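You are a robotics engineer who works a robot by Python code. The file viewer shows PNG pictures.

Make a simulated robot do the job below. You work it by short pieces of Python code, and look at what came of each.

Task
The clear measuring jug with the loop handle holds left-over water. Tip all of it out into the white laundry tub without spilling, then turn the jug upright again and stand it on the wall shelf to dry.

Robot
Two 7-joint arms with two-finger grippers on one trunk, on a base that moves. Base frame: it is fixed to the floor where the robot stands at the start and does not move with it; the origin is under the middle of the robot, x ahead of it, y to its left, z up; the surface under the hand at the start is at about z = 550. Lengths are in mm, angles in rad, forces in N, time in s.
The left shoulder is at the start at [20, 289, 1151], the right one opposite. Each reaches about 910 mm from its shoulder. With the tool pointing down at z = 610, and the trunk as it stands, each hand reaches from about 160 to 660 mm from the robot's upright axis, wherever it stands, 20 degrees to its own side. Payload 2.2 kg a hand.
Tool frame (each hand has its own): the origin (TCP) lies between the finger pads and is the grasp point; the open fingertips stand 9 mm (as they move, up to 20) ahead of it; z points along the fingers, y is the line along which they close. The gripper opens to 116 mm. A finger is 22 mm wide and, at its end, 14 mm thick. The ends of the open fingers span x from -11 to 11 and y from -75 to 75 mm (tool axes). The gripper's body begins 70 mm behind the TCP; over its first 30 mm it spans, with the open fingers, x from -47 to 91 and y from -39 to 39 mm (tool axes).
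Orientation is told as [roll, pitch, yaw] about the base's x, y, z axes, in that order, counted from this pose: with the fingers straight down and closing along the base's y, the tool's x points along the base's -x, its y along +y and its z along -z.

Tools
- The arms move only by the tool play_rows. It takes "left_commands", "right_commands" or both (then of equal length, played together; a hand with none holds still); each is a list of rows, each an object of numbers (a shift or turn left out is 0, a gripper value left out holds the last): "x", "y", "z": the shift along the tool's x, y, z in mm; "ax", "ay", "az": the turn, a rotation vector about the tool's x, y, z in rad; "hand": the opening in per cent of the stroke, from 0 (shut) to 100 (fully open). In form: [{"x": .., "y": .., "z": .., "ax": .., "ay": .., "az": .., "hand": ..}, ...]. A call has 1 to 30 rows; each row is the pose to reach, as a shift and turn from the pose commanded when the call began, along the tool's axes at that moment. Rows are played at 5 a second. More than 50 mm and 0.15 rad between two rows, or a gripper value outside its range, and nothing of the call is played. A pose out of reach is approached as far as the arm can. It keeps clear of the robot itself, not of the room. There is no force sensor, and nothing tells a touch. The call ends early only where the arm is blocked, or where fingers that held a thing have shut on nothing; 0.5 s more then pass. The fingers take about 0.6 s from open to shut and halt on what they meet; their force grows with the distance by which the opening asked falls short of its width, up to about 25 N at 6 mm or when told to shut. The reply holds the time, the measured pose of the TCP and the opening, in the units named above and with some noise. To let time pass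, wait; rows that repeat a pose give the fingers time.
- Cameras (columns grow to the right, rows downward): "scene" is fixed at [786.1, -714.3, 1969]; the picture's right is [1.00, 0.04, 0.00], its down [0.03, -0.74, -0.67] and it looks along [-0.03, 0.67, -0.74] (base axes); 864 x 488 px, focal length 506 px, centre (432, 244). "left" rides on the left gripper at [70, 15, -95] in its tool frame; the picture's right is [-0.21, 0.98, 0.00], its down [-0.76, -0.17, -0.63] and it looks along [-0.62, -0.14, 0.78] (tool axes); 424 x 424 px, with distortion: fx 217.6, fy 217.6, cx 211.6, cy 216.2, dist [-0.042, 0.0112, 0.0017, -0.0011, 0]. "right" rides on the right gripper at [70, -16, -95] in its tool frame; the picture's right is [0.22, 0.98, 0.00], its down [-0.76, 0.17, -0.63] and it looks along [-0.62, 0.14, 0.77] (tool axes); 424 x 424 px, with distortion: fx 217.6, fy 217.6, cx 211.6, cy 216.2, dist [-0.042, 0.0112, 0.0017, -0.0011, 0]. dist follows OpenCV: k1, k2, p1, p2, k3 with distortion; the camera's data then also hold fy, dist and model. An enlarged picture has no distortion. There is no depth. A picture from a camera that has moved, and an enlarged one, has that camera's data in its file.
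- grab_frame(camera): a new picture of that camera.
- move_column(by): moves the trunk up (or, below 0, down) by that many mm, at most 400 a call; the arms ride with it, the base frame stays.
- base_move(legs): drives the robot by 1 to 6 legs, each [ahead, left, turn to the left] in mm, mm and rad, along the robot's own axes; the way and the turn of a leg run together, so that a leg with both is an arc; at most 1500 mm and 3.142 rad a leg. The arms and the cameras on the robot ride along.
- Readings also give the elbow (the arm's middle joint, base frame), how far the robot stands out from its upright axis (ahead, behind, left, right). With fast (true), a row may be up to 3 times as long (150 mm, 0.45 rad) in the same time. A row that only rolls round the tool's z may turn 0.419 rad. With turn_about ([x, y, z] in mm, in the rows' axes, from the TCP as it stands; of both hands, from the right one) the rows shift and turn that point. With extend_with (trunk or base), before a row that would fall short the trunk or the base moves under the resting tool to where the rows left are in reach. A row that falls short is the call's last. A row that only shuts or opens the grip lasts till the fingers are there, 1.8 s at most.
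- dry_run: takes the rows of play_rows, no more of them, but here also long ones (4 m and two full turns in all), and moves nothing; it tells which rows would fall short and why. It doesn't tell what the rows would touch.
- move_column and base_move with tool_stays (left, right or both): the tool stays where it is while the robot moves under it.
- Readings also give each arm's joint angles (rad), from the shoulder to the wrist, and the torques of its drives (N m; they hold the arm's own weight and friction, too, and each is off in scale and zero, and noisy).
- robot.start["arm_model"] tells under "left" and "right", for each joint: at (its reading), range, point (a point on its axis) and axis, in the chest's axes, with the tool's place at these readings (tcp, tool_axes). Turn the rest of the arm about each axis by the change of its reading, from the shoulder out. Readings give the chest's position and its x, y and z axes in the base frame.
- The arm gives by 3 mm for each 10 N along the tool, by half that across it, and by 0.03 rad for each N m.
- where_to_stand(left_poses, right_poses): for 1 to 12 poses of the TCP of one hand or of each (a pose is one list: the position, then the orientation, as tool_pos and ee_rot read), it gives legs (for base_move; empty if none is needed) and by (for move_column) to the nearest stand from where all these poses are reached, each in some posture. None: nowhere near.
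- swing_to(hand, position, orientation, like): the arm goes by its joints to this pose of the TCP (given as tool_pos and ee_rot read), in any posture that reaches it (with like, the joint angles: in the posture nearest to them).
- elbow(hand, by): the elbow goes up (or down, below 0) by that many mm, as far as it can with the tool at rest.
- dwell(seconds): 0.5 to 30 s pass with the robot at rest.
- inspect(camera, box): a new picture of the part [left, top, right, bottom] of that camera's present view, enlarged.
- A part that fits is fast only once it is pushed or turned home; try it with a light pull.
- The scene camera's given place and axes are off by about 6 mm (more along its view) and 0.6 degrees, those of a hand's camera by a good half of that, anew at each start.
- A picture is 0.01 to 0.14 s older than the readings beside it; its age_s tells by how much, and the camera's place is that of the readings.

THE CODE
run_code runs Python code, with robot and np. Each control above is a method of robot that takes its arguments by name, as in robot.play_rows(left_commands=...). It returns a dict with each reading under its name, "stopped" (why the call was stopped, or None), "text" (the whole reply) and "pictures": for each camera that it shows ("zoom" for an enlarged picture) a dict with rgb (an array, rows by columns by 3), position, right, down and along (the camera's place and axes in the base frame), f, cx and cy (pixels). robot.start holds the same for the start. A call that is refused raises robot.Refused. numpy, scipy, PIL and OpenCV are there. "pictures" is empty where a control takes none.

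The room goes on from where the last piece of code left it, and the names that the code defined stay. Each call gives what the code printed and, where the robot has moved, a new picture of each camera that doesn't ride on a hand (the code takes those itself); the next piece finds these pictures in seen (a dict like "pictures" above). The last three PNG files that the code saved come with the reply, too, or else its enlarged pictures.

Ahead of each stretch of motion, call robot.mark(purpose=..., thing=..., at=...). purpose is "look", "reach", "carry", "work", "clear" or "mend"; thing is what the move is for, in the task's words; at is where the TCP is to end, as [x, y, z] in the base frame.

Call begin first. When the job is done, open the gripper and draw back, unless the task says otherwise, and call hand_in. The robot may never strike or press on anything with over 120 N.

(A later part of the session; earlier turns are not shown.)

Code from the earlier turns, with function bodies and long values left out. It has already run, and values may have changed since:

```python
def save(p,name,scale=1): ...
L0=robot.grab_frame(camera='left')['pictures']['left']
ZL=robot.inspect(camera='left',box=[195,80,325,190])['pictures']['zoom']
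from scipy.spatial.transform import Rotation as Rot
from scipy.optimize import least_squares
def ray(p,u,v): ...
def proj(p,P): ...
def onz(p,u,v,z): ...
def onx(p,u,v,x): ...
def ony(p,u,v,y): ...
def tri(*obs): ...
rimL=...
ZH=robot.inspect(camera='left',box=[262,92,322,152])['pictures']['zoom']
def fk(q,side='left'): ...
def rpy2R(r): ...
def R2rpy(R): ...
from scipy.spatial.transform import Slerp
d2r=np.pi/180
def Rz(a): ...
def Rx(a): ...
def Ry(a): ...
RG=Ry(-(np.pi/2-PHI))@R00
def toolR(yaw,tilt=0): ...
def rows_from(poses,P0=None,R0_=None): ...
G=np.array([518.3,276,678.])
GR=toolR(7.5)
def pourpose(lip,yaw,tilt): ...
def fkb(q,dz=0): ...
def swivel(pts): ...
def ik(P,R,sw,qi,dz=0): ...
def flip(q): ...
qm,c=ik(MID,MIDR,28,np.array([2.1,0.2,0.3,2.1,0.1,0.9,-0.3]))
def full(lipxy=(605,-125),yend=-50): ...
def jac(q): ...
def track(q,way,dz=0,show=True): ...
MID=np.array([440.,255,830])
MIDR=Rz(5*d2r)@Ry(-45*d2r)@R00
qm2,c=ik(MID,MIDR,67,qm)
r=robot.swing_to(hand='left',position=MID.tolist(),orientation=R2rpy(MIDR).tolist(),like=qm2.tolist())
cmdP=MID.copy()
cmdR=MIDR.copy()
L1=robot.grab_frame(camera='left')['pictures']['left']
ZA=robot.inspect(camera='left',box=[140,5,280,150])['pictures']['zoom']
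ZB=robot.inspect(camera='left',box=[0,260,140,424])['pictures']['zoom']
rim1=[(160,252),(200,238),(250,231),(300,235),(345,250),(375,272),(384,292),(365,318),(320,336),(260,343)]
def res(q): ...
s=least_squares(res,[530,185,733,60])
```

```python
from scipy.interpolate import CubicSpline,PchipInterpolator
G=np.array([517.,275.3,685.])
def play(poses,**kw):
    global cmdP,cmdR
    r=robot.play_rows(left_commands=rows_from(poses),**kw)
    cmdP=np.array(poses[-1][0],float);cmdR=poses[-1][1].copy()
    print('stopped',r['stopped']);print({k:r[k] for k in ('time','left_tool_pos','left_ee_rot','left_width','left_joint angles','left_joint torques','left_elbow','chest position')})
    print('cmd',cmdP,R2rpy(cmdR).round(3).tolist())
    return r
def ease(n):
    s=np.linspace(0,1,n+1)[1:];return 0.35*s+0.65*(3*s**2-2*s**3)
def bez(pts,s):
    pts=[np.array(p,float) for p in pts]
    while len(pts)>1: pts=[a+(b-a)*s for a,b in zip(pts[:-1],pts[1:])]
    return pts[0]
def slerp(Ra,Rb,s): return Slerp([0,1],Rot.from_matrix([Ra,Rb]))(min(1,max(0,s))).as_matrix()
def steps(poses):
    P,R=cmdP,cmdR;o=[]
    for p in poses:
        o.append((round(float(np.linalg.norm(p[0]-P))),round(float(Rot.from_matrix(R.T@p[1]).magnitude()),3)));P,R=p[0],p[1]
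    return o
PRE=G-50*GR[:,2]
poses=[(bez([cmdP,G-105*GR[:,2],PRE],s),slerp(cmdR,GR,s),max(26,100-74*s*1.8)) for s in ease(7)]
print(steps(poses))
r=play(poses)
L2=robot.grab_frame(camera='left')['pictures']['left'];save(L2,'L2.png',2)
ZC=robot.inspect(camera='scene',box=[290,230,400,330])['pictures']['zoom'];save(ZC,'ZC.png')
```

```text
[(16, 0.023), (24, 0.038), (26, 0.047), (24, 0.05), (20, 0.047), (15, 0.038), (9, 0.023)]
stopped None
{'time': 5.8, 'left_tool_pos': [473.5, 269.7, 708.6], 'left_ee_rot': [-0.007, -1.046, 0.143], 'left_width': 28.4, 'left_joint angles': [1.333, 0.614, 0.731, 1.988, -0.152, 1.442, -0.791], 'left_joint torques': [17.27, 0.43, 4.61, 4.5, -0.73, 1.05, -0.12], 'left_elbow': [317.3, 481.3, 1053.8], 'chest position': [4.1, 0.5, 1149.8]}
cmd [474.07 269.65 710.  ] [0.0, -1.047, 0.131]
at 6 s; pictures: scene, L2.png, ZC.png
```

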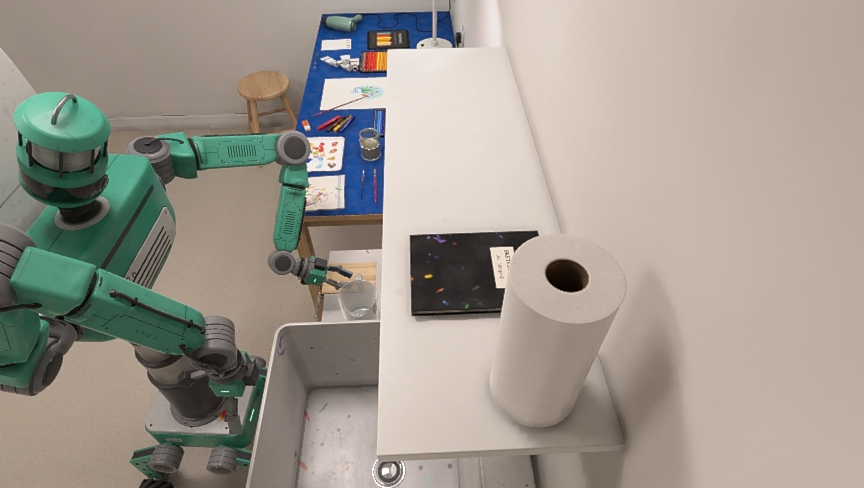

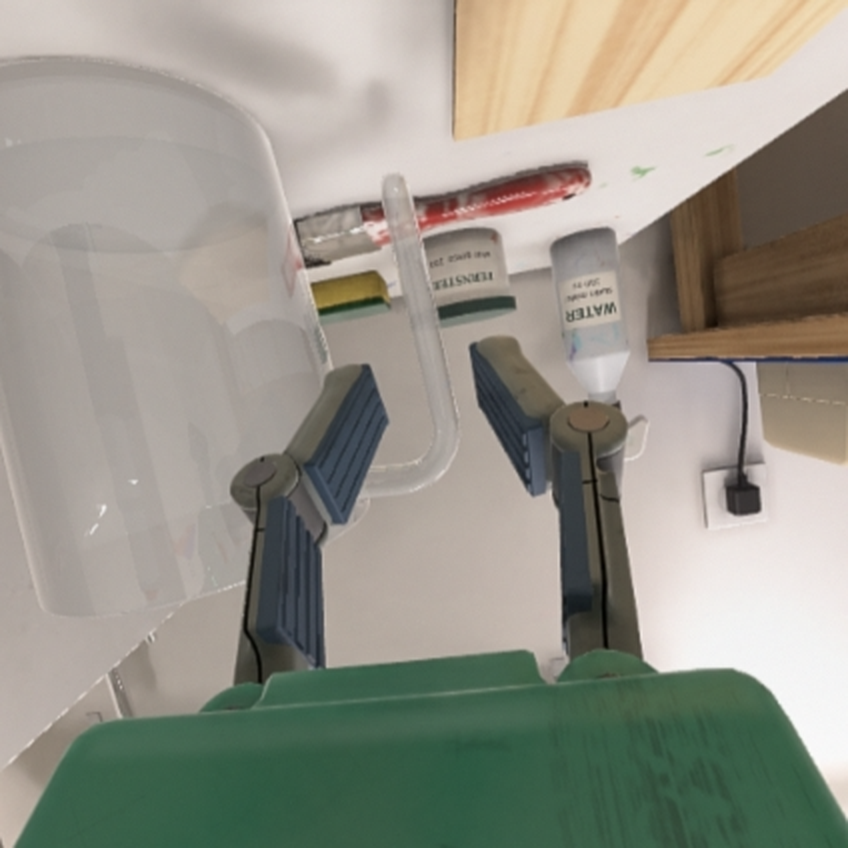

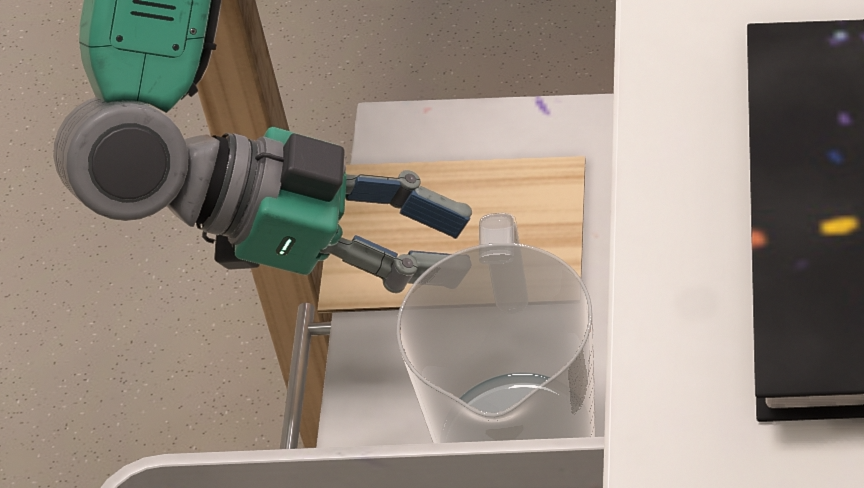

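```python
Pm=np.array(r['left_tool_pos']);Rm=rpy2R(r['left_ee_rot'])
def intool(p,u,v,Pm,Rm,axis,val):
    o,d=ray(p,u,v);o=Rm.T@(o-Pm);d=Rm.T@d
    return o+d*(val-o[axis])/d[axis]
for n,(u,v,x) in dict(tipL_in=(368,365,11),tipL_out=(331,373,11),tipR_in=(471,345,11),tipR_out=(515,338,11),padL_back=(325,497,11),padR_back=(522,462,11),knL_out=(231,490,11),knR_out=(627,422,11),prox=(236,680,7)).items():
    print(n,intool(L2,u/2,v/2,Pm,Rm,0,x))
for u,v in [(394,185),(415,290),(432,360),(445,430)]:
    X=onx(L2,u/2,v/2,517);print(X,Rm.T@(X-Pm))
print('bottom',tri((ZA,400/2,112/2),(ZH,368/2,258/2),(L2,394/2,186/2)))
for u,v in [(290,200),(330,360),(270,140)]: print('wall',onx(L2,u/2,v/2,512))
for u,v in [(60,57),(130,66),(190,83),(240,108),(0,60)]:
    X=onz(L2,u/2,v/2,600);print('base',X,np.hypot(X[0]-529.5,X[1]-181))
```

```text
tipL_in [ 11.   -14.2   12.48]
tipL_out [ 11.   -25.13  12.04]
tipR_in [11.   15.08 12.55]
tipR_out [11.   26.95 11.81]
padL_back [ 11.   -17.82 -36.55]
padR_back [ 11.    20.6  -35.29]
knL_out [ 11.   -40.46 -30.23]
knR_out [ 11.    41.83 -28.94]
prox [  7.   -27.76 -67.98]
[517.   273.89 632.41] [44.07 -1.52 75.97]
[517.   274.51 668.86] [12.48 -1.03 57.78]
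[517.   276.05 694.36] [-9.7   0.4  45.18]
[517.   276.22 720.63] [-32.45   0.47  32.04]
bottom (array([516.18, 273.96, 632.16]), [2.1, 1.6, 0.9])
wall [512.   238.3  632.92]
wall [512.   240.51 687.89]
wall [512.   235.84 612.94]
base [480.44 193.46 600.  ] 50.615756042904955
base [487.69 207.26 600.  ] 49.37891306243712
base [498.4  218.68 600.  ] 48.85979932878898
base [514.17 227.74 600.  ] 49.18806306450937
base [477.98 179.98 600.  ] 51.53324215512357
at 6 s; pictures: none, as the robot has not moved
```

```python
G2=G+2*GR[:,2]+np.array([0,0.3,0])
poses=[(bez([cmdP,G2],s),GR,19) for s in ease(5)]+[(G2,GR,0)]
r=play(poses)
rg=r
L3=robot.grab_frame(camera='left')['pictures']['left'];save(L3,'L3.png',2)
ZD=robot.inspect(camera='scene',box=[290,230,400,330])['pictures']['zoom'];save(ZD,'ZD.png')
```

```text
stopped None
{'time': 7.9, 'left_tool_pos': [518.8, 275.7, 684.7], 'left_ee_rot': [0.01, -1.044, 0.128], 'left_width': 5.7, 'left_joint angles': [1.323, 0.567, 0.738, 1.813, -0.126, 1.311, -0.77], 'left_joint torques': [18.22, 0.2, 5.31, 3.03, -0.77, 1.12, -0.13], 'left_elbow': [322.9, 463.6, 1050.6], 'chest position': [4.2, 0.5, 1149.8]}
cmd [518.72 275.83 684.  ] [0.0, -1.047, 0.131]
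at 8 s; pictures: scene, L3.png, ZD.png
```

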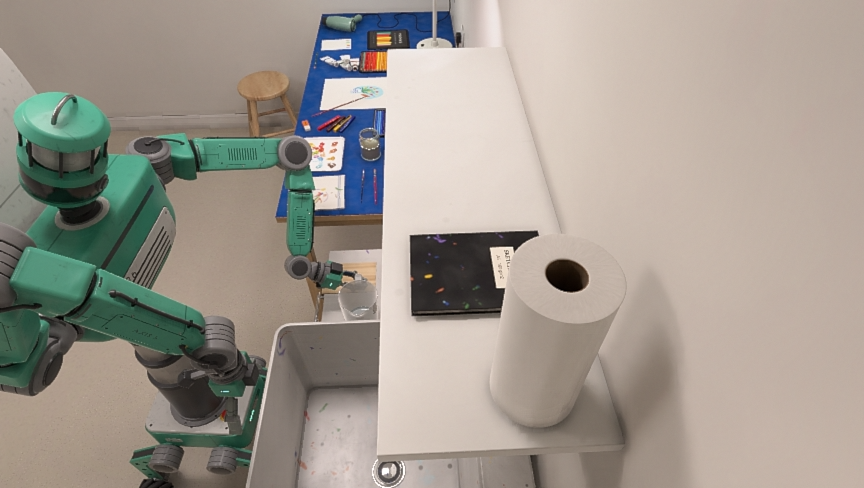

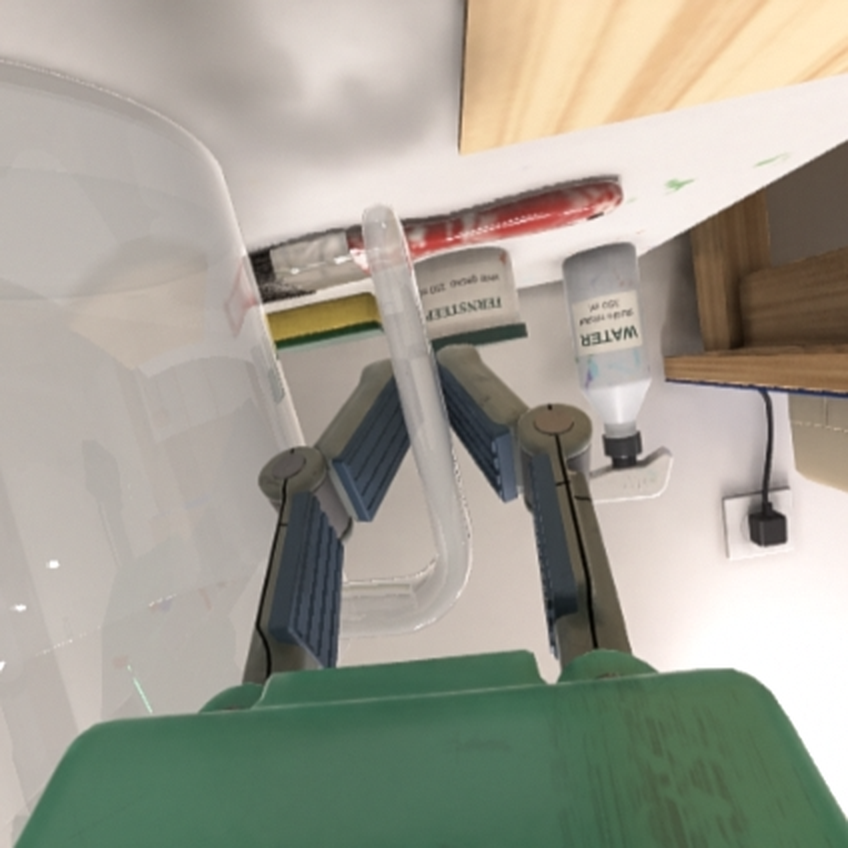

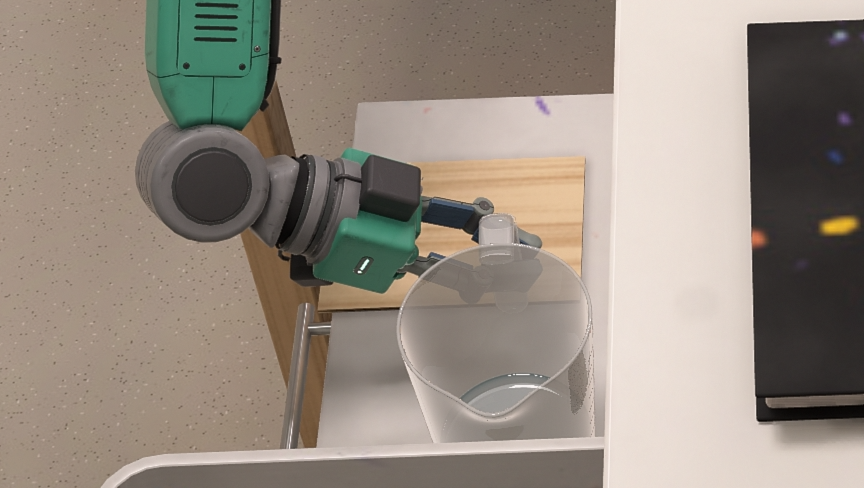

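```python
LIP=np.array([0,-168,61.])
way=full()[2:]
print(robot.dry_run(left_commands=rows_from(way))['text'])
robot.mark(purpose='carry',thing='clear measuring jug, to the white laundry tub',at=[600.,145.,1010.])
poses=[(cmdP+np.array([0,0,50*s]),GR) for s in ease(4)]
r=play(poses)
L4=robot.grab_frame(camera='left')['pictures']['left'];save(L4,'L4.png',2)
ZD=robot.inspect(camera='scene',box=[290,230,400,330])['pictures']['zoom'];save(ZD,'ZD.png')
```

```text
every row is in reach
stopped None
{'time': 9.2, 'left_tool_pos': [518.5, 275.2, 734.0], 'left_ee_rot': [0.006, -1.046, 0.129], 'left_width': 4.7, 'left_joint angles': [1.422, 0.627, 0.75, 1.95, -0.08, 1.34, -0.836], 'left_joint torques': [20.57, 0.37, 6.33, 3.72, -1.23, 1.21, 0.12], 'left_elbow': [321.3, 486.1, 1083.6], 'chest position': [4.5, 1.0, 1149.9]}
cmd [518.72 275.83 734.  ] [0.0, -1.047, 0.131]
at 9 s; pictures: scene, L4.png, ZD.png
```

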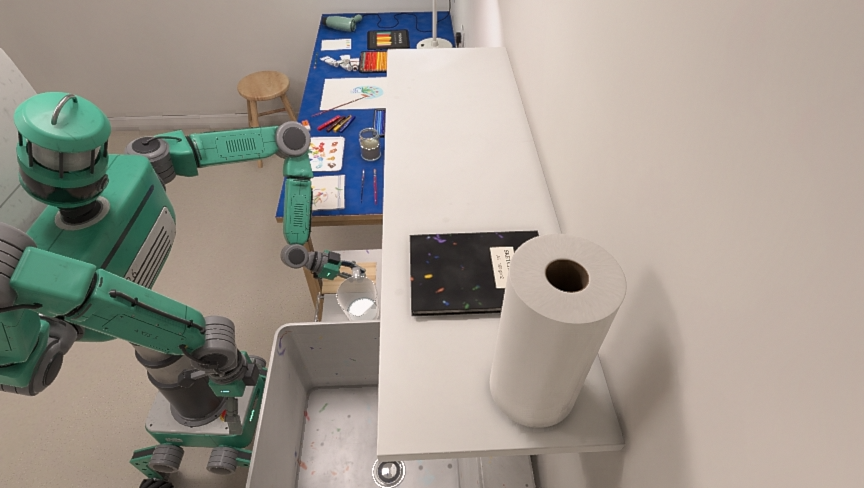

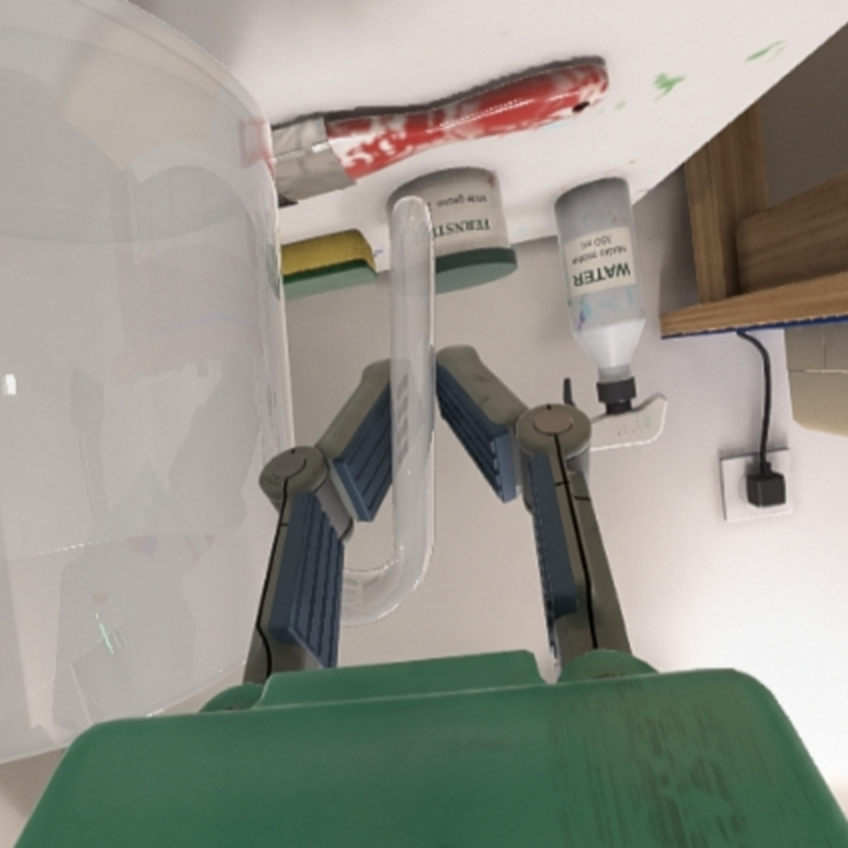

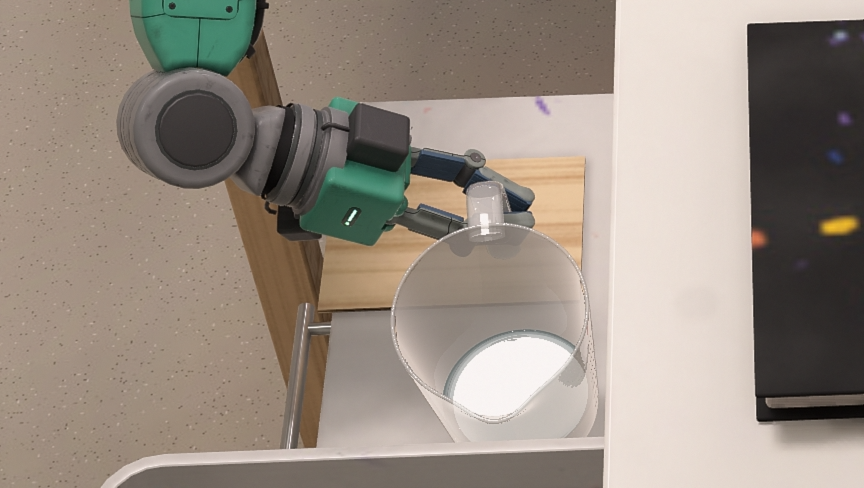

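```python
import time
time.sleep(2.0)
g=robot.grab_frame(camera='left');L5=g['pictures']['left'];print(g['text'][:300])
save(L5,'L5.png',2)
ZE=robot.inspect(camera='left',box=[110,140,290,320])['pictures']['zoom'];save(ZE,'ZE.png',2)
ZF=robot.inspect(camera='scene',box=[320,250,390,325])['pictures']['zoom'];save(ZF,'ZF.png',2)
```

```text
taken
at 9 s; pictures: L5.png, ZE.png, ZF.png
```

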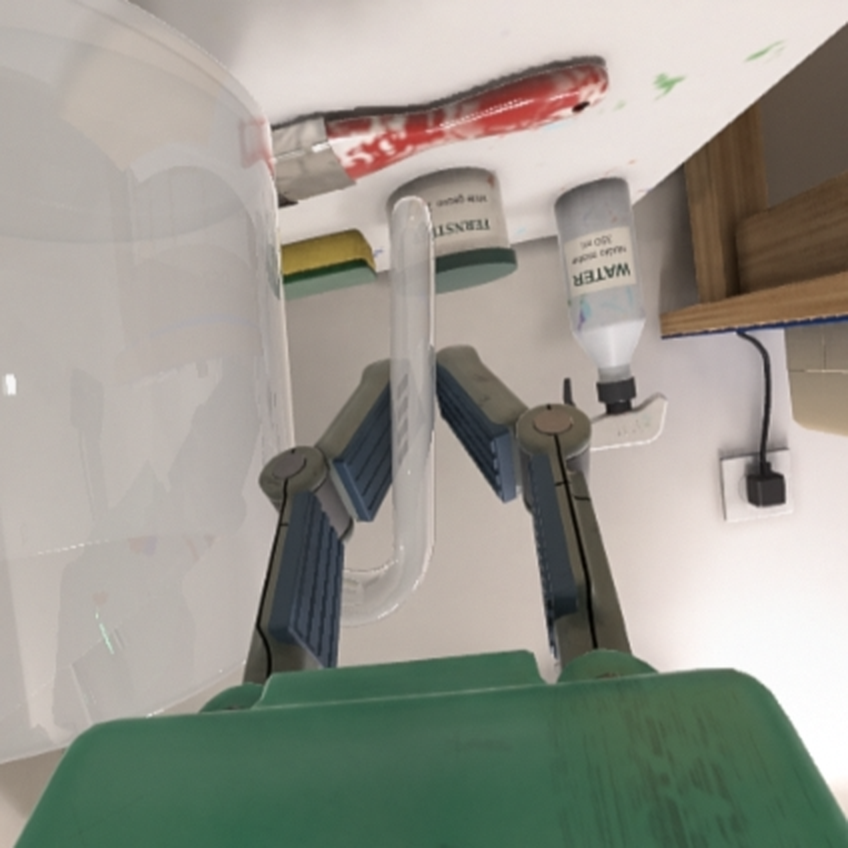

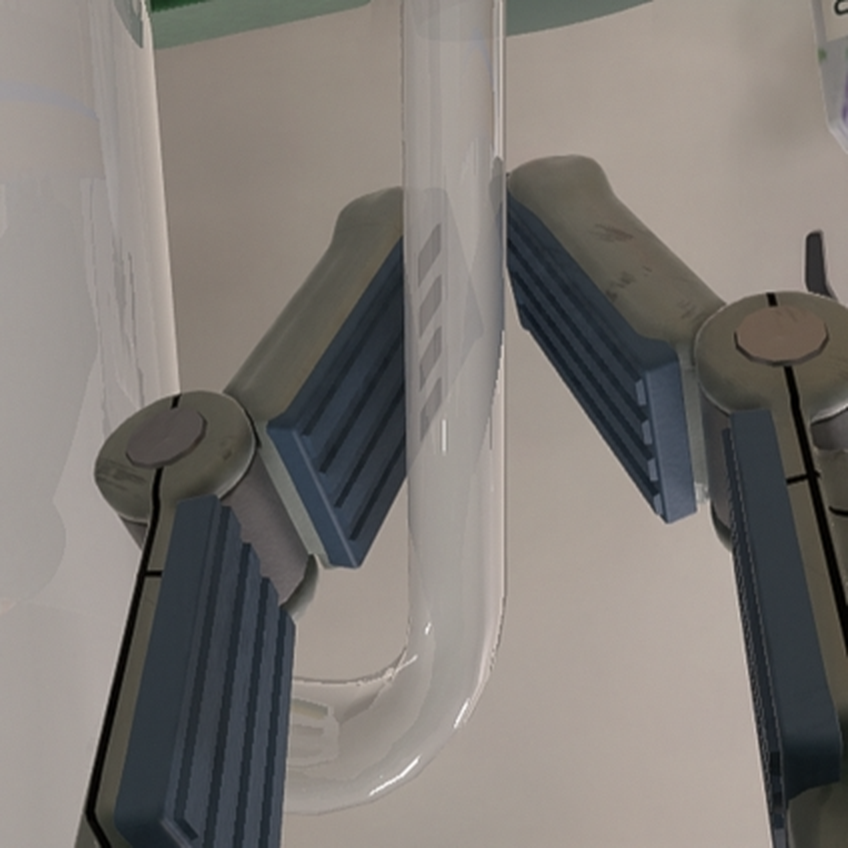

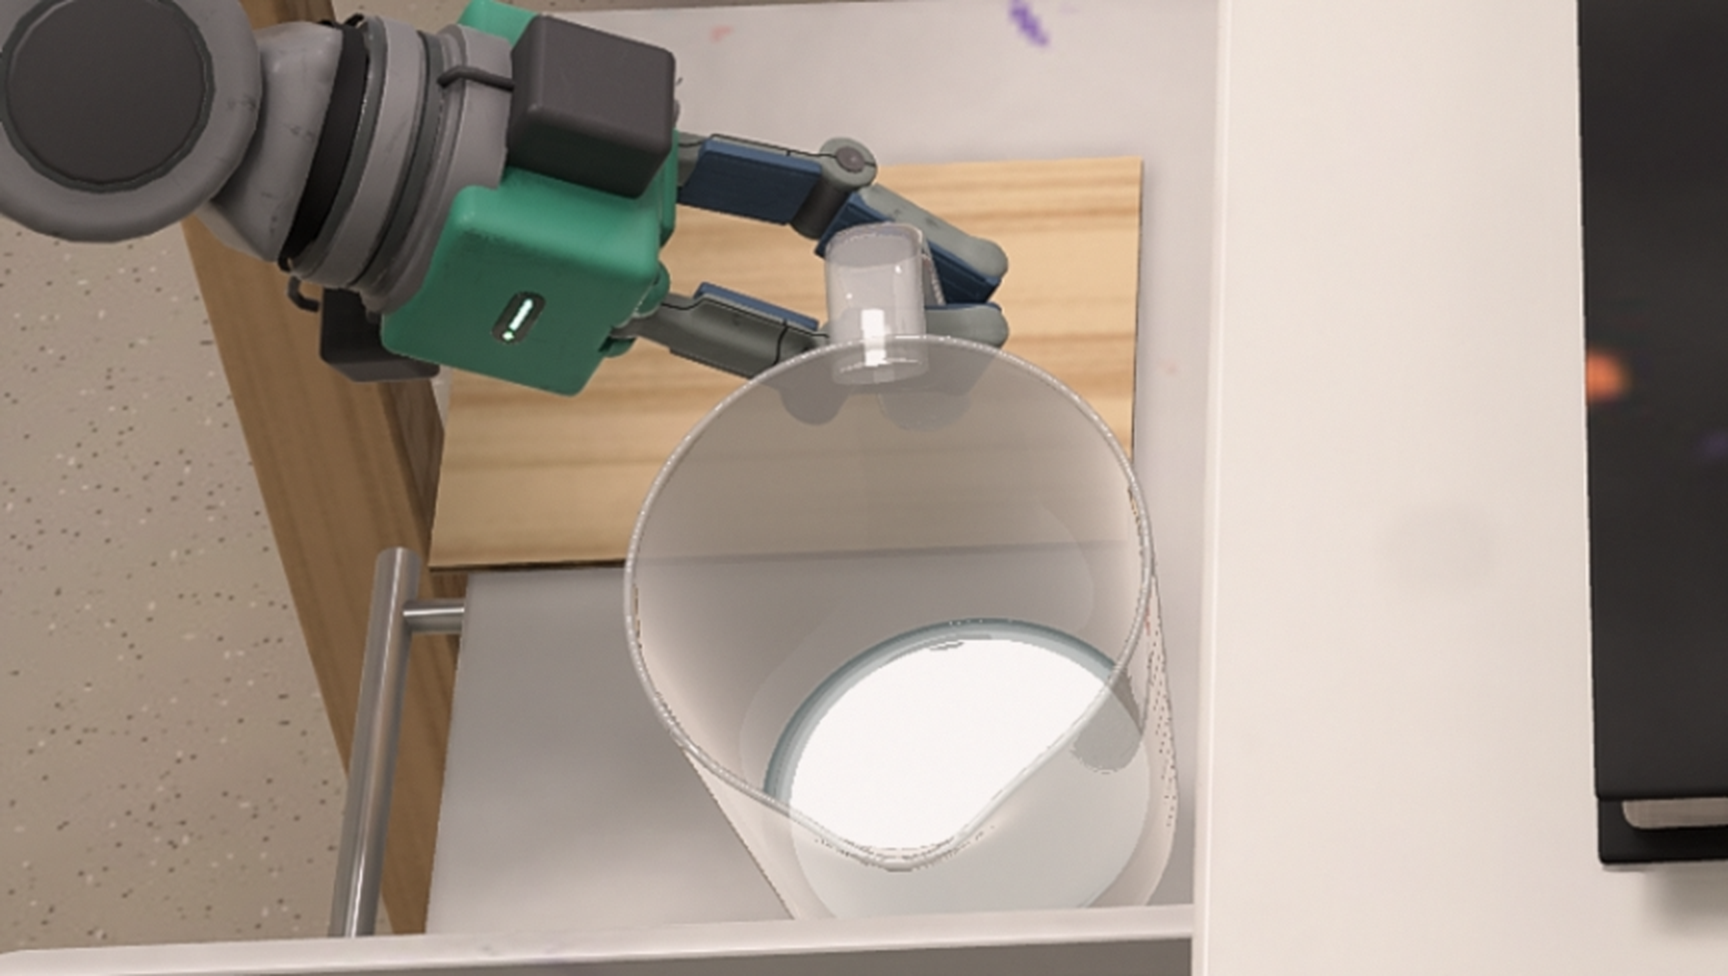

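```python
TJ=np.array([1.7,95,84.5])  # TCP in jug frame
th=np.linspace(0,2*np.pi,36,endpoint=False)
JP=np.array([[(50+z*10.6/146)*np.cos(t),(50+z*10.6/146)*np.sin(t),z] for z in np.linspace(0,146,9) for t in th]+[[0,-73,146]])
def jugpts(P,R,sag): return P+(JP-TJ)@(R@RG.T@Rx(sag*d2r)).T
a_=4.85*d2r;nx=np.array([np.cos(a_),np.sin(a_),0]);ny=np.array([-np.sin(a_),np.cos(a_),0])
LEFTRIM=np.array([583.5,12,0])@ny;FRONTRIM=np.array([388,-283,0])@nx
def clear(P,R):
    o=[]
    for sag in (-8,5,18):
        X=jugpts(P,R,sag);o.append(np.hypot(X@ny-LEFTRIM,np.maximum(0,X[:,2]-858)).min()-6)
    return np.array(o).round()
LIP=Rx(8*d2r)@(np.array([0,-73,146])-TJ)
# keys: tilt,yaw,TCP
keys=[(0,7.5,cmdP.copy()),(0,7.5,cmdP+[0,0,120]),(0,3,np.array([530,252,985.]))]
for t,y,l in [(6,-11,[570,-25,1040]),(28,-25,[598,-118,990])]: keys.append((t,y,pourpose(l,y,t)[0]))
def spline(keys,n,e=ease,w=250):
    K=np.array([[k[0],k[1],*k[2]] for k in keys],float)
    d=np.sqrt((np.diff(K[:,2:],axis=0)**2).sum(1)+((np.diff(K[:,:2],axis=0)*d2r*w)**2).sum(1));u=np.r_[0,np.cumsum(d)]/d.sum()
    f=PchipInterpolator(u,K)
    return [(f(s)[2:],toolR(f(s)[1],f(s)[0])) for s in e(n)]
carry=spline(keys,20)
print(steps(carry))
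for P,R in carry: print(P.round(),clear(P,R),jugpts(P,R,12)[-1].round())
pk=[keys[-1]]+[(t,y,pourpose(l,y,t)[0]) for t,y,l in [(50,-34,[600,-138,935]),(70,-41,[600,-140,890]),(95,-47,[600,-135,868]),(122,-50,[600,-125,872])]]
pour=spline(pk,26)
print()
for P,R in pour: print(P.round(),clear(P,R),jugpts(P,R,12)[-1].round(),jugpts(P,R,-8)[-1].round(),'W',(P-208*R[:,2]).round())
_=track(np.array(r['left_joint angles']),carry[3::4]+pour[1::4])
print(robot.dry_run(left_commands=rows_from(carry[1::2]+pour[1::2]))['text'])
```

```text
[(13, 0.0), (18, 0.0), (22, 0.0), (26, 0.0), (29, 0.0), (34, 0.003), (40, 0.015), (40, 0.025), (29, 0.031), (24, 0.045), (36, 0.069), (40, 0.079), (35, 0.074), (28, 0.069), (26, 0.076), (23, 0.078), (20, 0.075), (16, 0.068), (13, 0.057), (9, 0.042)]
[519. 276. 747.] [105.  90.  84.] [540. 100. 772.]
[519. 276. 765.] [105.  90.  84.] [540. 100. 790.]
[519. 276. 788.] [106.  90.  84.] [540. 100. 813.]
[519. 276. 814.] [107.  90.  84.] [540. 100. 839.]
[519. 276. 843.] [107.  95.  84.] [540. 100. 869.]
[519. 275. 877.] [106. 109.  86.] [540.  99. 902.]
[521. 271. 917.] [102. 112. 101.] [539.  94. 942.]
[525. 263. 956.] [100. 111. 117.] [538.  86. 981.]
[529. 253. 983.] [103. 106. 117.] [ 538.   76. 1008.]
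[540. 237. 997.] [ 98.  95. 107.] [ 541.   60. 1021.]
[ 561.  210. 1007.] [87. 76. 86.] [ 550.   32. 1027.]
[ 584.  179. 1015.] [79. 58. 63.] [ 561.    2. 1028.]
[ 605.  151. 1021.] [77. 48. 43.] [ 569.  -24. 1028.]
[ 620.  128. 1026.] [76. 46. 30.] [ 575.  -46. 1025.]
[ 633.  107. 1030.] [74. 44. 23.] [ 581.  -64. 1018.]
[ 645.   87. 1033.] [71. 43. 19.] [ 585.  -80. 1010.]
[ 654.   70. 1036.] [68. 41. 17.] [ 590.  -93. 1001.]
[ 662.   56. 1038.] [65. 40. 16.] [ 594. -103.  992.]
[ 668.   45. 1039.] [63. 38. 16.] [ 597. -110.  984.]
[ 672.   37. 1039.] [62. 38. 15.] [ 600. -115.  978.]

[ 674.   33. 1040.] [61. 37. 15.] [ 600. -116.  975.] [ 595. -127. 1035.] W [ 489.   65. 1130.]
[ 675.   28. 1041.] [60. 36. 15.] [ 601. -119.  970.] [ 594. -132. 1030.] W [ 490.   59. 1129.]
[ 677.   21. 1042.] [59. 36. 15.] [ 601. -121.  964.] [ 593. -136. 1024.] W [ 490.   53. 1128.]
[ 678.   13. 1043.] [57. 35. 15.] [ 601. -124.  957.] [ 592. -141. 1016.] W [ 491.   45. 1126.]
[ 679.    5. 1044.] [56. 34. 16.] [ 602. -126.  950.] [ 590. -146. 1007.] W [ 490.   37. 1123.]
[ 680.   -5. 1044.] [55. 34. 17.] [ 602. -129.  941.] [ 589. -151.  997.] W [ 489.   28. 1120.]
[ 680.  -15. 1045.] [53. 33. 18.] [ 603. -130.  932.] [ 587. -156.  986.] W [ 488.   19. 1115.]
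[ 680.  -25. 1045.] [52. 33. 21.] [ 605. -132.  922.] [ 586. -160.  974.] W [ 486.   10. 1110.]
[ 678.  -36. 1044.] [51. 34. 23.] [ 606. -132.  912.] [ 583. -163.  961.] W [ 482.    1. 1103.]
[ 675.  -47. 1043.] [50. 34. 26.] [ 606. -133.  902.] [ 580. -166.  948.] W [ 477.   -8. 1095.]
[ 669.  -58. 1042.] [50. 36. 31.] [ 606. -132.  892.] [ 577. -167.  935.] W [ 470.  -16. 1086.]
[ 664.  -69. 1042.] [51. 39. 37.] [ 607. -132.  884.] [ 575. -169.  923.] W [ 464.  -25. 1078.]
[ 658.  -79. 1042.] [54. 44. 45.] [ 608. -131.  878.] [ 573. -169.  912.] W [ 457.  -32. 1070.]
[ 649.  -90. 1043.] [57. 50. 54.] [ 609. -130.  873.] [ 571. -170.  903.] W [ 448.  -40. 1062.]
[ 640. -100. 1044.] [61. 57. 65.] [ 608. -129.  870.] [ 568. -170.  896.] W [ 439.  -46. 1055.]
[ 630. -109. 1045.] [66. 65. 76.] [ 608. -128.  868.] [ 566. -169.  889.] W [ 430.  -52. 1047.]
[ 621. -118. 1045.] [71. 73. 84.] [ 609. -127.  867.] [ 565. -168.  883.] W [ 422.  -58. 1039.]
[ 612. -126. 1045.] [76. 81. 90.] [ 610. -126.  867.] [ 565. -167.  878.] W [ 414.  -63. 1031.]
[ 602. -134. 1045.] [81. 89. 95.] [ 610. -124.  867.] [ 564. -166.  873.] W [ 406.  -68. 1024.]
[ 594. -140. 1045.] [87. 97. 98.] [ 611. -123.  867.] [ 564. -164.  870.] W [ 399.  -72. 1016.]
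[ 585. -146. 1044.] [ 92. 102. 101.] [ 611. -122.  869.] [ 564. -163.  867.] W [ 393.  -75. 1009.]
[ 577. -152. 1043.] [ 97. 106. 102.] [ 611. -121.  870.] [ 564. -161.  865.] W [ 387.  -78. 1003.]
[ 570. -156. 1042.] [102. 109. 103.] [ 610. -120.  872.] [ 563. -160.  864.] W [382. -80. 997.]
[ 564. -160. 1042.] [106. 111. 103.] [ 610. -119.  874.] [ 563. -158.  863.] W [377. -82. 992.]
[ 558. -163. 1041.] [109. 112. 104.] [ 609. -118.  875.] [ 563. -157.  862.] W [374. -83. 988.]
[ 554. -165. 1040.] [112. 113. 104.] [ 609. -118.  877.] [ 563. -156.  862.] W [371. -84. 985.]
[519. 276. 814.] [ 1.59  0.71  0.77  2.12  0.03  1.35 -0.93] 61 [ 312.  509. 1135.]
[525. 263. 956.] [ 1.93  0.8   0.85  2.31  0.33  1.3  -1.14] 64 [ 281.  534. 1225.]
[ 584.  179. 1015.] [ 2.02  0.62  0.94  2.12  0.52  1.08 -1.34] 61 [ 308.  480. 1270.]
[ 645.   87. 1033.] [ 2.03  0.35  0.94  1.83  0.62  0.92 -1.58] 55 [ 342.  391. 1291.]
[ 672.   37. 1039.] [ 2.04  0.18  0.9   1.67  0.64  0.88 -1.75] 49 [ 353.  329. 1297.]
[ 675.   28. 1041.] [ 2.04  0.14  0.89  1.64  0.64  0.88 -1.79] 47 [ 353.  317. 1299.]
[ 680.   -5. 1044.] [ 2.05  0.03  0.84  1.58  0.6   0.89 -1.89] 42 [ 353.  277. 1302.]
[ 675.  -47. 1043.] [ 2.06 -0.11  0.77  1.53  0.49  0.95 -1.98] 36 [ 349.  228. 1299.]
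[ 649.  -90. 1043.] [ 2.07 -0.26  0.68  1.54  0.37  1.09 -2.06] 28 [ 336.  176. 1296.]
[ 612. -126. 1045.] [ 2.1  -0.41  0.61  1.56  0.32  1.25 -2.16] 20 [ 315.  126. 1293.]
[ 577. -152. 1043.] [ 2.11 -0.54  0.54  1.57  0.29  1.39 -2.27] 13 [ 295.   86. 1283.]
[ 554. -165. 1040.] [ 2.11 -0.62  0.5   1.58  0.29  1.48 -2.34] 9 [ 280.   64. 1275.]
every row is in reach
at 9 s; pictures: scene
```

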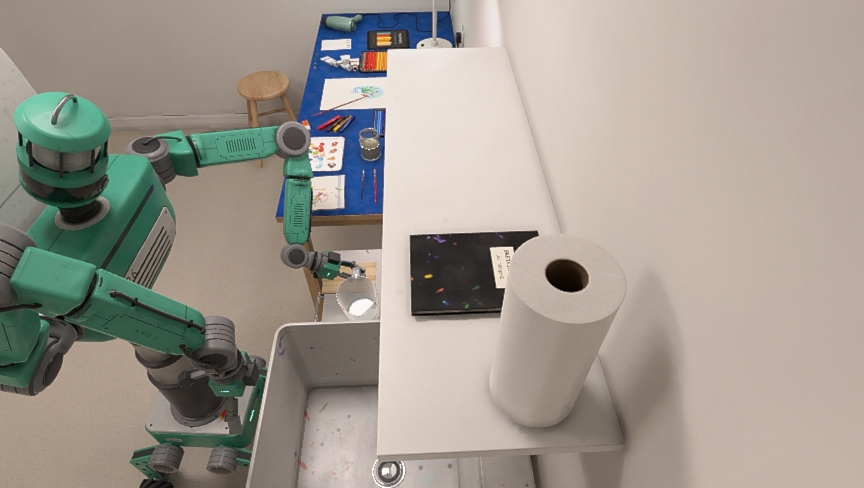

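```python
keys=[(0,7.5,cmdP.copy()),(-3,7.5,cmdP+[0,0,130]),(-3,2,np.array([532,248,1000.]))]
for t,y,l in [(3,-11,[570,-25,1065]),(20,-23,[598,-122,1025])]: keys.append((t,y,pourpose(l,y,t)[0]))
carry=spline(keys,21)
print(steps(carry));print([clear(P,R).min() for P,R in carry])
robot.mark(purpose='carry',thing='clear measuring jug, to the white laundry tub',at=[float(v) for v in carry[-1][0]])
r=play(carry)
L6=robot.grab_frame(camera='left')['pictures']['left'];save(L6,'L6.png',2)
R6=robot.grab_frame(camera='right')['pictures']['right'];save(R6,'R6.png',2)
ZG=robot.inspect(camera='scene',box=[240,200,420,400])['pictures']['zoom'];save(ZG,'ZG.png',1.5)
```

```text
[(12, 0.007), (17, 0.01), (21, 0.011), (24, 0.011), (27, 0.009), (29, 0.004), (34, 0.007), (39, 0.02), (37, 0.03), (28, 0.034), (23, 0.043), (33, 0.062), (37, 0.07), (33, 0.067), (27, 0.06), (25, 0.063), (22, 0.064), (19, 0.061), (16, 0.054), (13, 0.045), (9, 0.033)]
[np.float64(84.0), np.float64(84.0), np.float64(84.0), np.float64(84.0), np.float64(84.0), np.float64(87.0), np.float64(99.0), np.float64(99.0), np.float64(105.0), np.float64(105.0), np.float64(99.0), np.float64(87.0), np.float64(69.0), np.float64(54.0), np.float64(45.0), np.float64(41.0), np.float64(39.0), np.float64(38.0), np.float64(38.0), np.float64(37.0), np.float64(37.0)]
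stopped None
{'time': 14.5, 'left_tool_pos': [666.7, 40.1, 1050.0], 'left_ee_rot': [0.628, -0.947, -0.934], 'left_width': 4.7, 'left_joint angles': [2.059, 0.227, 0.935, 1.703, 0.696, 0.859, -1.684], 'left_joint torques': [24.34, 1.55, 8.28, -3.55, -1.16, 0.45, 0.02], 'left_elbow': [347.8, 345.0, 1306.1], 'chest position': [5.8, -0.7, 1149.5]}
cmd [ 668.81   40.46 1049.57] [0.629, -0.951, -0.936]
at 14 s; pictures: scene, L6.png, R6.png, ZG.png
```

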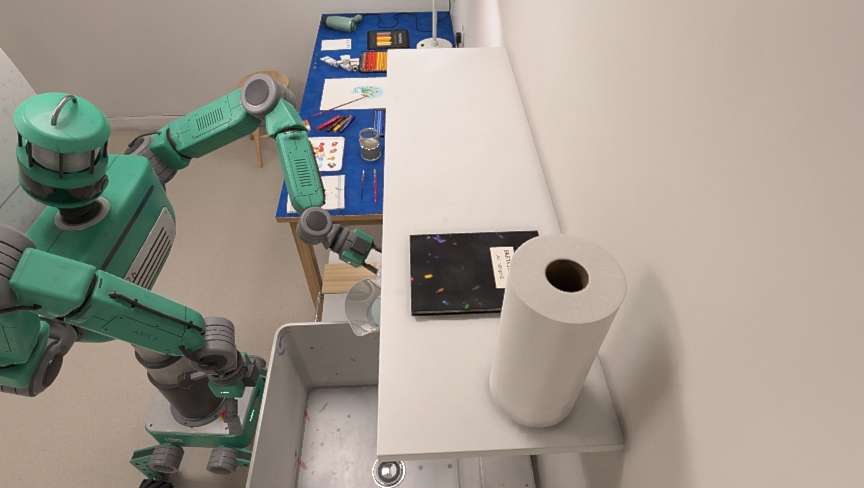

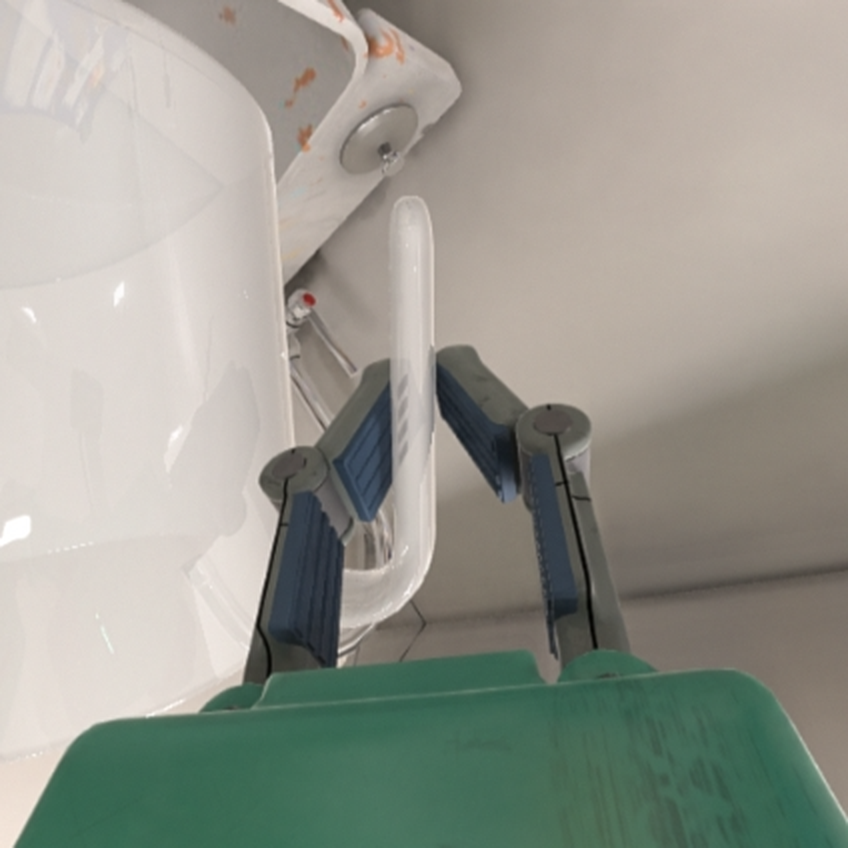

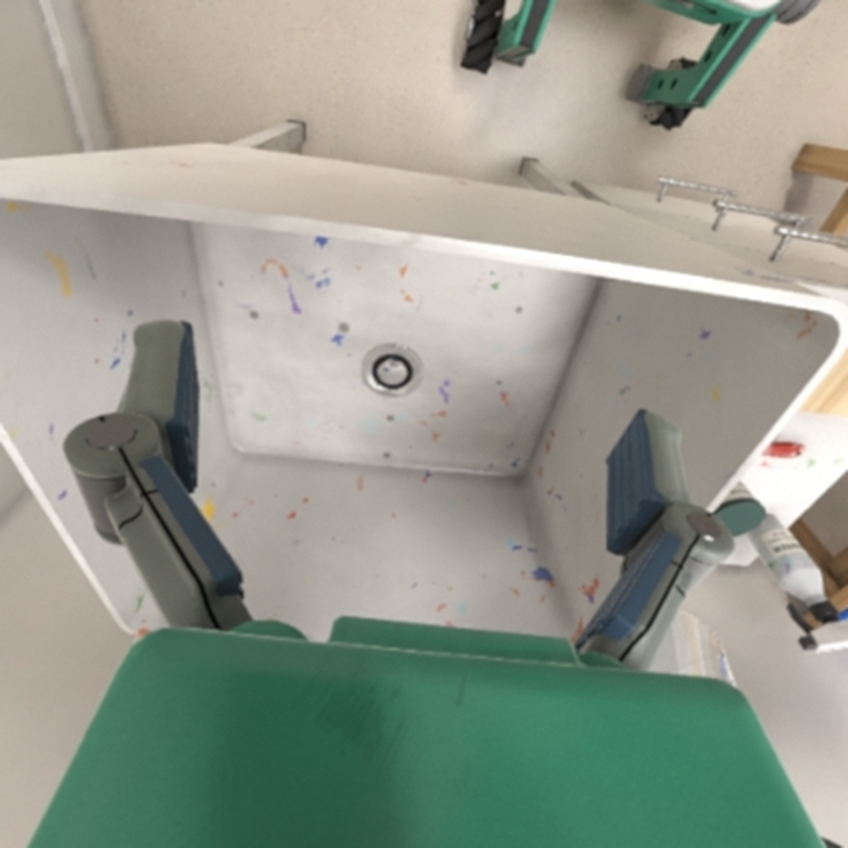

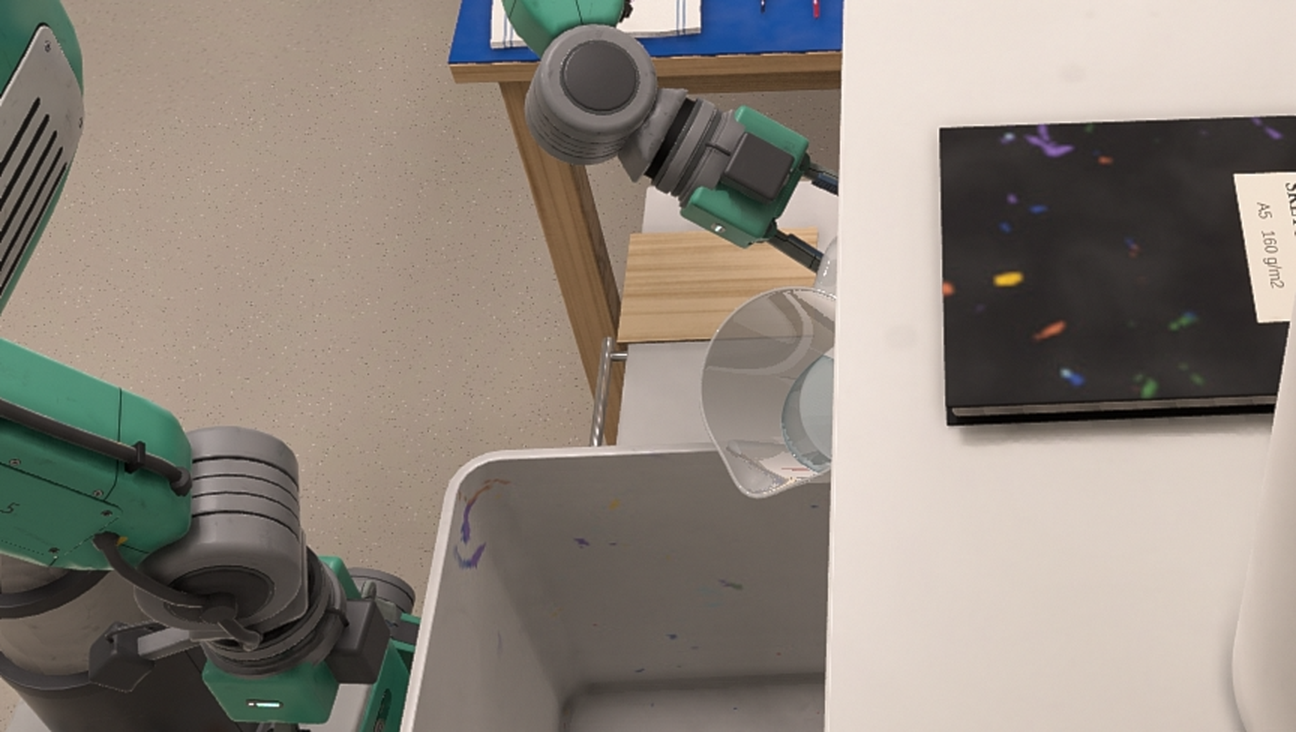

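```python
print('tap outlet',tri((ZB,-10/2,655/2),(L6,192/2,572/2)))
Pm=np.array(r['left_tool_pos']);Rm=rpy2R(r['left_ee_rot'])
print('lip predicted px',proj(ZG,jugpts(Pm,Rm,12)[-1])*1.5,jugpts(Pm,Rm,12)[-1])
def onplane(p,u,v,n,c):
    o,d=ray(p,u,v);return o+d*(c-o@n)/(d@n)
for u,v in [(430,621),(640,597),(840,571)]: print(onplane(L6,u/2,v/2,nx,968))
pk=[keys[-1]]+[(t,y,pourpose(l,y,t)[0]) for t,y,l in [(48,-34,[600,-142,945]),(70,-41,[600,-145,890]),(95,-47,[602,-135,868]),(120,-50,[608,-120,872])]]
# slower through the part where the water runs
def epour(n):
    v=np.interp(np.arange(n),[0,3,7,10,20,25,n-1],[0.5,1.3,1.3,0.8,0.8,1.2,0.5]);return np.cumsum(v)/v.sum()
pour=spline(pk,30,epour)
print(steps(pour))
for P,R in pour:
    RJ=R@RG.T;print(round(np.degrees(np.arccos(RJ[2,2]))),P.round(),clear(P,R),jugpts(P,R,12)[-1].round(),'W',(P-208*R[:,2]).round())
print(robot.dry_run(left_commands=rows_from(pour))['text'])
```

```text
tap outlet (array([ 728.13, -239.71, 1065.83]), [6.6, 6.6])
lip predicted px [[743.25 486.64]] [ 596.83 -120.37 1012.92]
[1000.24 -338.95 1336.2 ]
[ 974.74  -38.42 1340.85]
[ 960.88  124.92 1341.96]
[(4, 0.034), (7, 0.052), (9, 0.069), (11, 0.087), (11, 0.086), (11, 0.086), (11, 0.085), (11, 0.085), (10, 0.074), (9, 0.063), (8, 0.052), (8, 0.052), (7, 0.052), (7, 0.052), (7, 0.052), (7, 0.052), (7, 0.052), (8, 0.051), (8, 0.051), (8, 0.051), (8, 0.051), (8, 0.056), (9, 0.061), (9, 0.067), (10, 0.072), (11, 0.077), (10, 0.066), (8, 0.055), (6, 0.043), (5, 0.032)]
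22 [ 671.   37. 1050.] [84. 60. 35.] [ 599. -122. 1007.] W [ 490.   74. 1146.]
24 [ 674.   30. 1050.] [80. 57. 33.] [ 600. -124.  999.] W [ 492.   67. 1144.]
28 [ 677.   22. 1050.] [76. 53. 30.] [ 600. -127.  988.] W [ 494.   59. 1141.]
33 [ 679.   12. 1050.] [72. 48. 27.] [ 601. -130.  975.] W [ 494.   48. 1137.]
37 [ 681.    2. 1050.] [67. 45. 26.] [ 601. -133.  962.] W [ 494.   37. 1133.]
42 [ 682.   -9. 1050.] [64. 42. 25.] [ 602. -134.  950.] W [ 492.   27. 1127.]
47 [ 682.  -20. 1050.] [61. 41. 26.] [ 604. -135.  939.] W [ 491.   17. 1121.]
51 [ 682.  -30. 1049.] [59. 40. 27.] [ 605. -136.  927.] W [ 488.    7. 1115.]
55 [ 680.  -40. 1048.] [57. 39. 28.] [ 606. -137.  917.] W [ 484.   -2. 1107.]
59 [ 677.  -48. 1046.] [56. 39. 30.] [ 606. -137.  908.] W [ 480.   -9. 1100.]
61 [ 674.  -55. 1044.] [55. 39. 31.] [ 606. -138.  901.] W [ 476.  -14. 1094.]
64 [ 670.  -62. 1043.] [54. 40. 33.] [ 606. -138.  894.] W [ 472.  -20. 1088.]
67 [ 667.  -68. 1042.] [54. 41. 36.] [ 606. -137.  889.] W [ 468.  -25. 1082.]
70 [ 664.  -74. 1042.] [55. 43. 39.] [ 607. -137.  884.] W [ 464.  -30. 1077.]
73 [ 660.  -80. 1042.] [56. 45. 44.] [ 608. -136.  880.] W [ 460.  -34. 1072.]
76 [ 656.  -86. 1042.] [58. 48. 49.] [ 608. -135.  877.] W [ 455.  -38. 1068.]
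79 [ 651.  -92. 1043.] [59. 51. 54.] [ 609. -134.  874.] W [ 450.  -42. 1063.]
81 [ 646.  -97. 1043.] [61. 55. 60.] [ 609. -133.  872.] W [ 445.  -46. 1059.]
84 [ 641. -102. 1044.] [63. 59. 66.] [ 609. -132.  870.] W [ 440.  -49. 1054.]
87 [ 635. -108. 1045.] [66. 63. 73.] [ 609. -130.  869.] W [ 435.  -52. 1050.]
90 [ 629. -113. 1045.] [68. 67. 79.] [ 610. -129.  868.] W [ 429.  -55. 1045.]
93 [ 623. -118. 1045.] [71. 73. 84.] [ 611. -128.  867.] W [ 424.  -58. 1040.]
97 [ 616. -124. 1046.] [75. 79. 89.] [ 612. -126.  867.] W [ 418.  -62. 1034.]
100 [ 609. -130. 1045.] [79. 86. 93.] [ 613. -124.  867.] W [ 412.  -65. 1027.]
104 [ 601. -136. 1045.] [83. 93. 96.] [ 614. -121.  867.] W [ 406.  -68. 1019.]
109 [ 591. -142. 1045.] [ 89. 100.  98.] [ 615. -119.  869.] W [ 399.  -71. 1011.]
113 [ 583. -147. 1044.] [ 95. 104.  99.] [ 616. -117.  871.] W [ 393.  -73. 1004.]
116 [ 577. -151. 1043.] [ 99. 106. 100.] [ 617. -115.  873.] W [389. -75. 998.]
118 [ 571. -154. 1043.] [103. 108. 100.] [ 617. -114.  875.] W [385. -76. 994.]
120 [ 567. -157. 1042.] [106. 109. 100.] [ 617. -112.  876.] W [382. -77. 990.]
every row is in reach
at 14 s; pictures: scene
```

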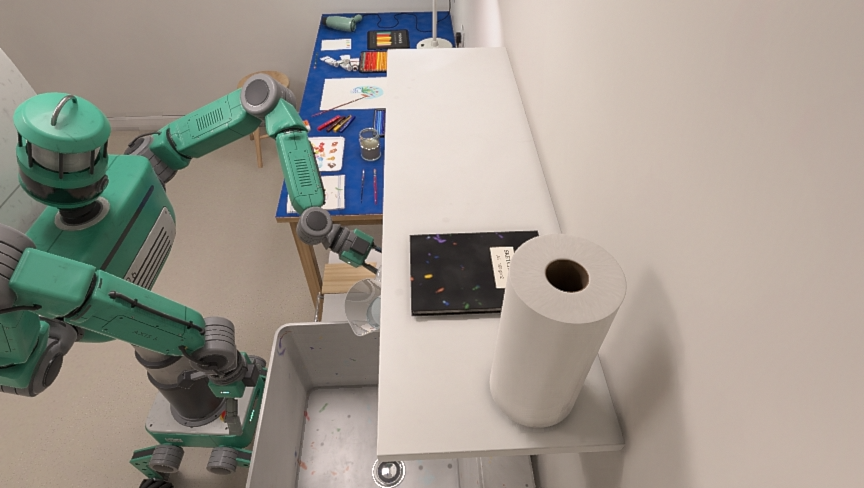

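```python
pk=[keys[-1]]+[(t,y,pourpose(l,y,t)[0]) for t,y,l in [(48,-34,[600,-145,947]),(70,-41,[600,-148,890]),(95,-47,[602,-138,868]),(112,-50,[606,-128,870])]]
pour=spline(pk,30,epour)
robot.mark(purpose='work',thing='tip the water from the jug into the white laundry tub',at=[float(v) for v in pour[-1][0]])
r=play(pour)
if r['stopped'] is None: r=robot.dwell(seconds=1.5)
L7=robot.grab_frame(camera='left')['pictures']['left'];save(L7,'L7.png',2)
R7=robot.grab_frame(camera='right')['pictures']['right'];save(R7,'R7.png',2)
ZI=robot.inspect(camera='scene',box=[240,260,420,460])['pictures']['zoom'];save(ZI,'ZI.png',1.5)
```

```text
stopped None
{'time': 20.9, 'left_tool_pos': [582.3, -150.4, 1047.1], 'left_ee_rot': [1.767, 0.327, -1.889], 'left_width': 3.9, 'left_joint angles': [1.934, -0.295, 0.78, 1.592, 0.045, 1.429, -2.559], 'left_joint torques': [21.27, 4.96, 4.86, -3.15, -1.11, 1.69, -0.24], 'left_elbow': [347.2, 160.4, 1249.4], 'chest position': [4.5, -2.0, 1149.5]}
cmd [ 583.54 -149.06 1046.24] [1.77, 0.33, -1.887]
at 22 s; pictures: scene, L7.png, R7.png, ZI.png
```

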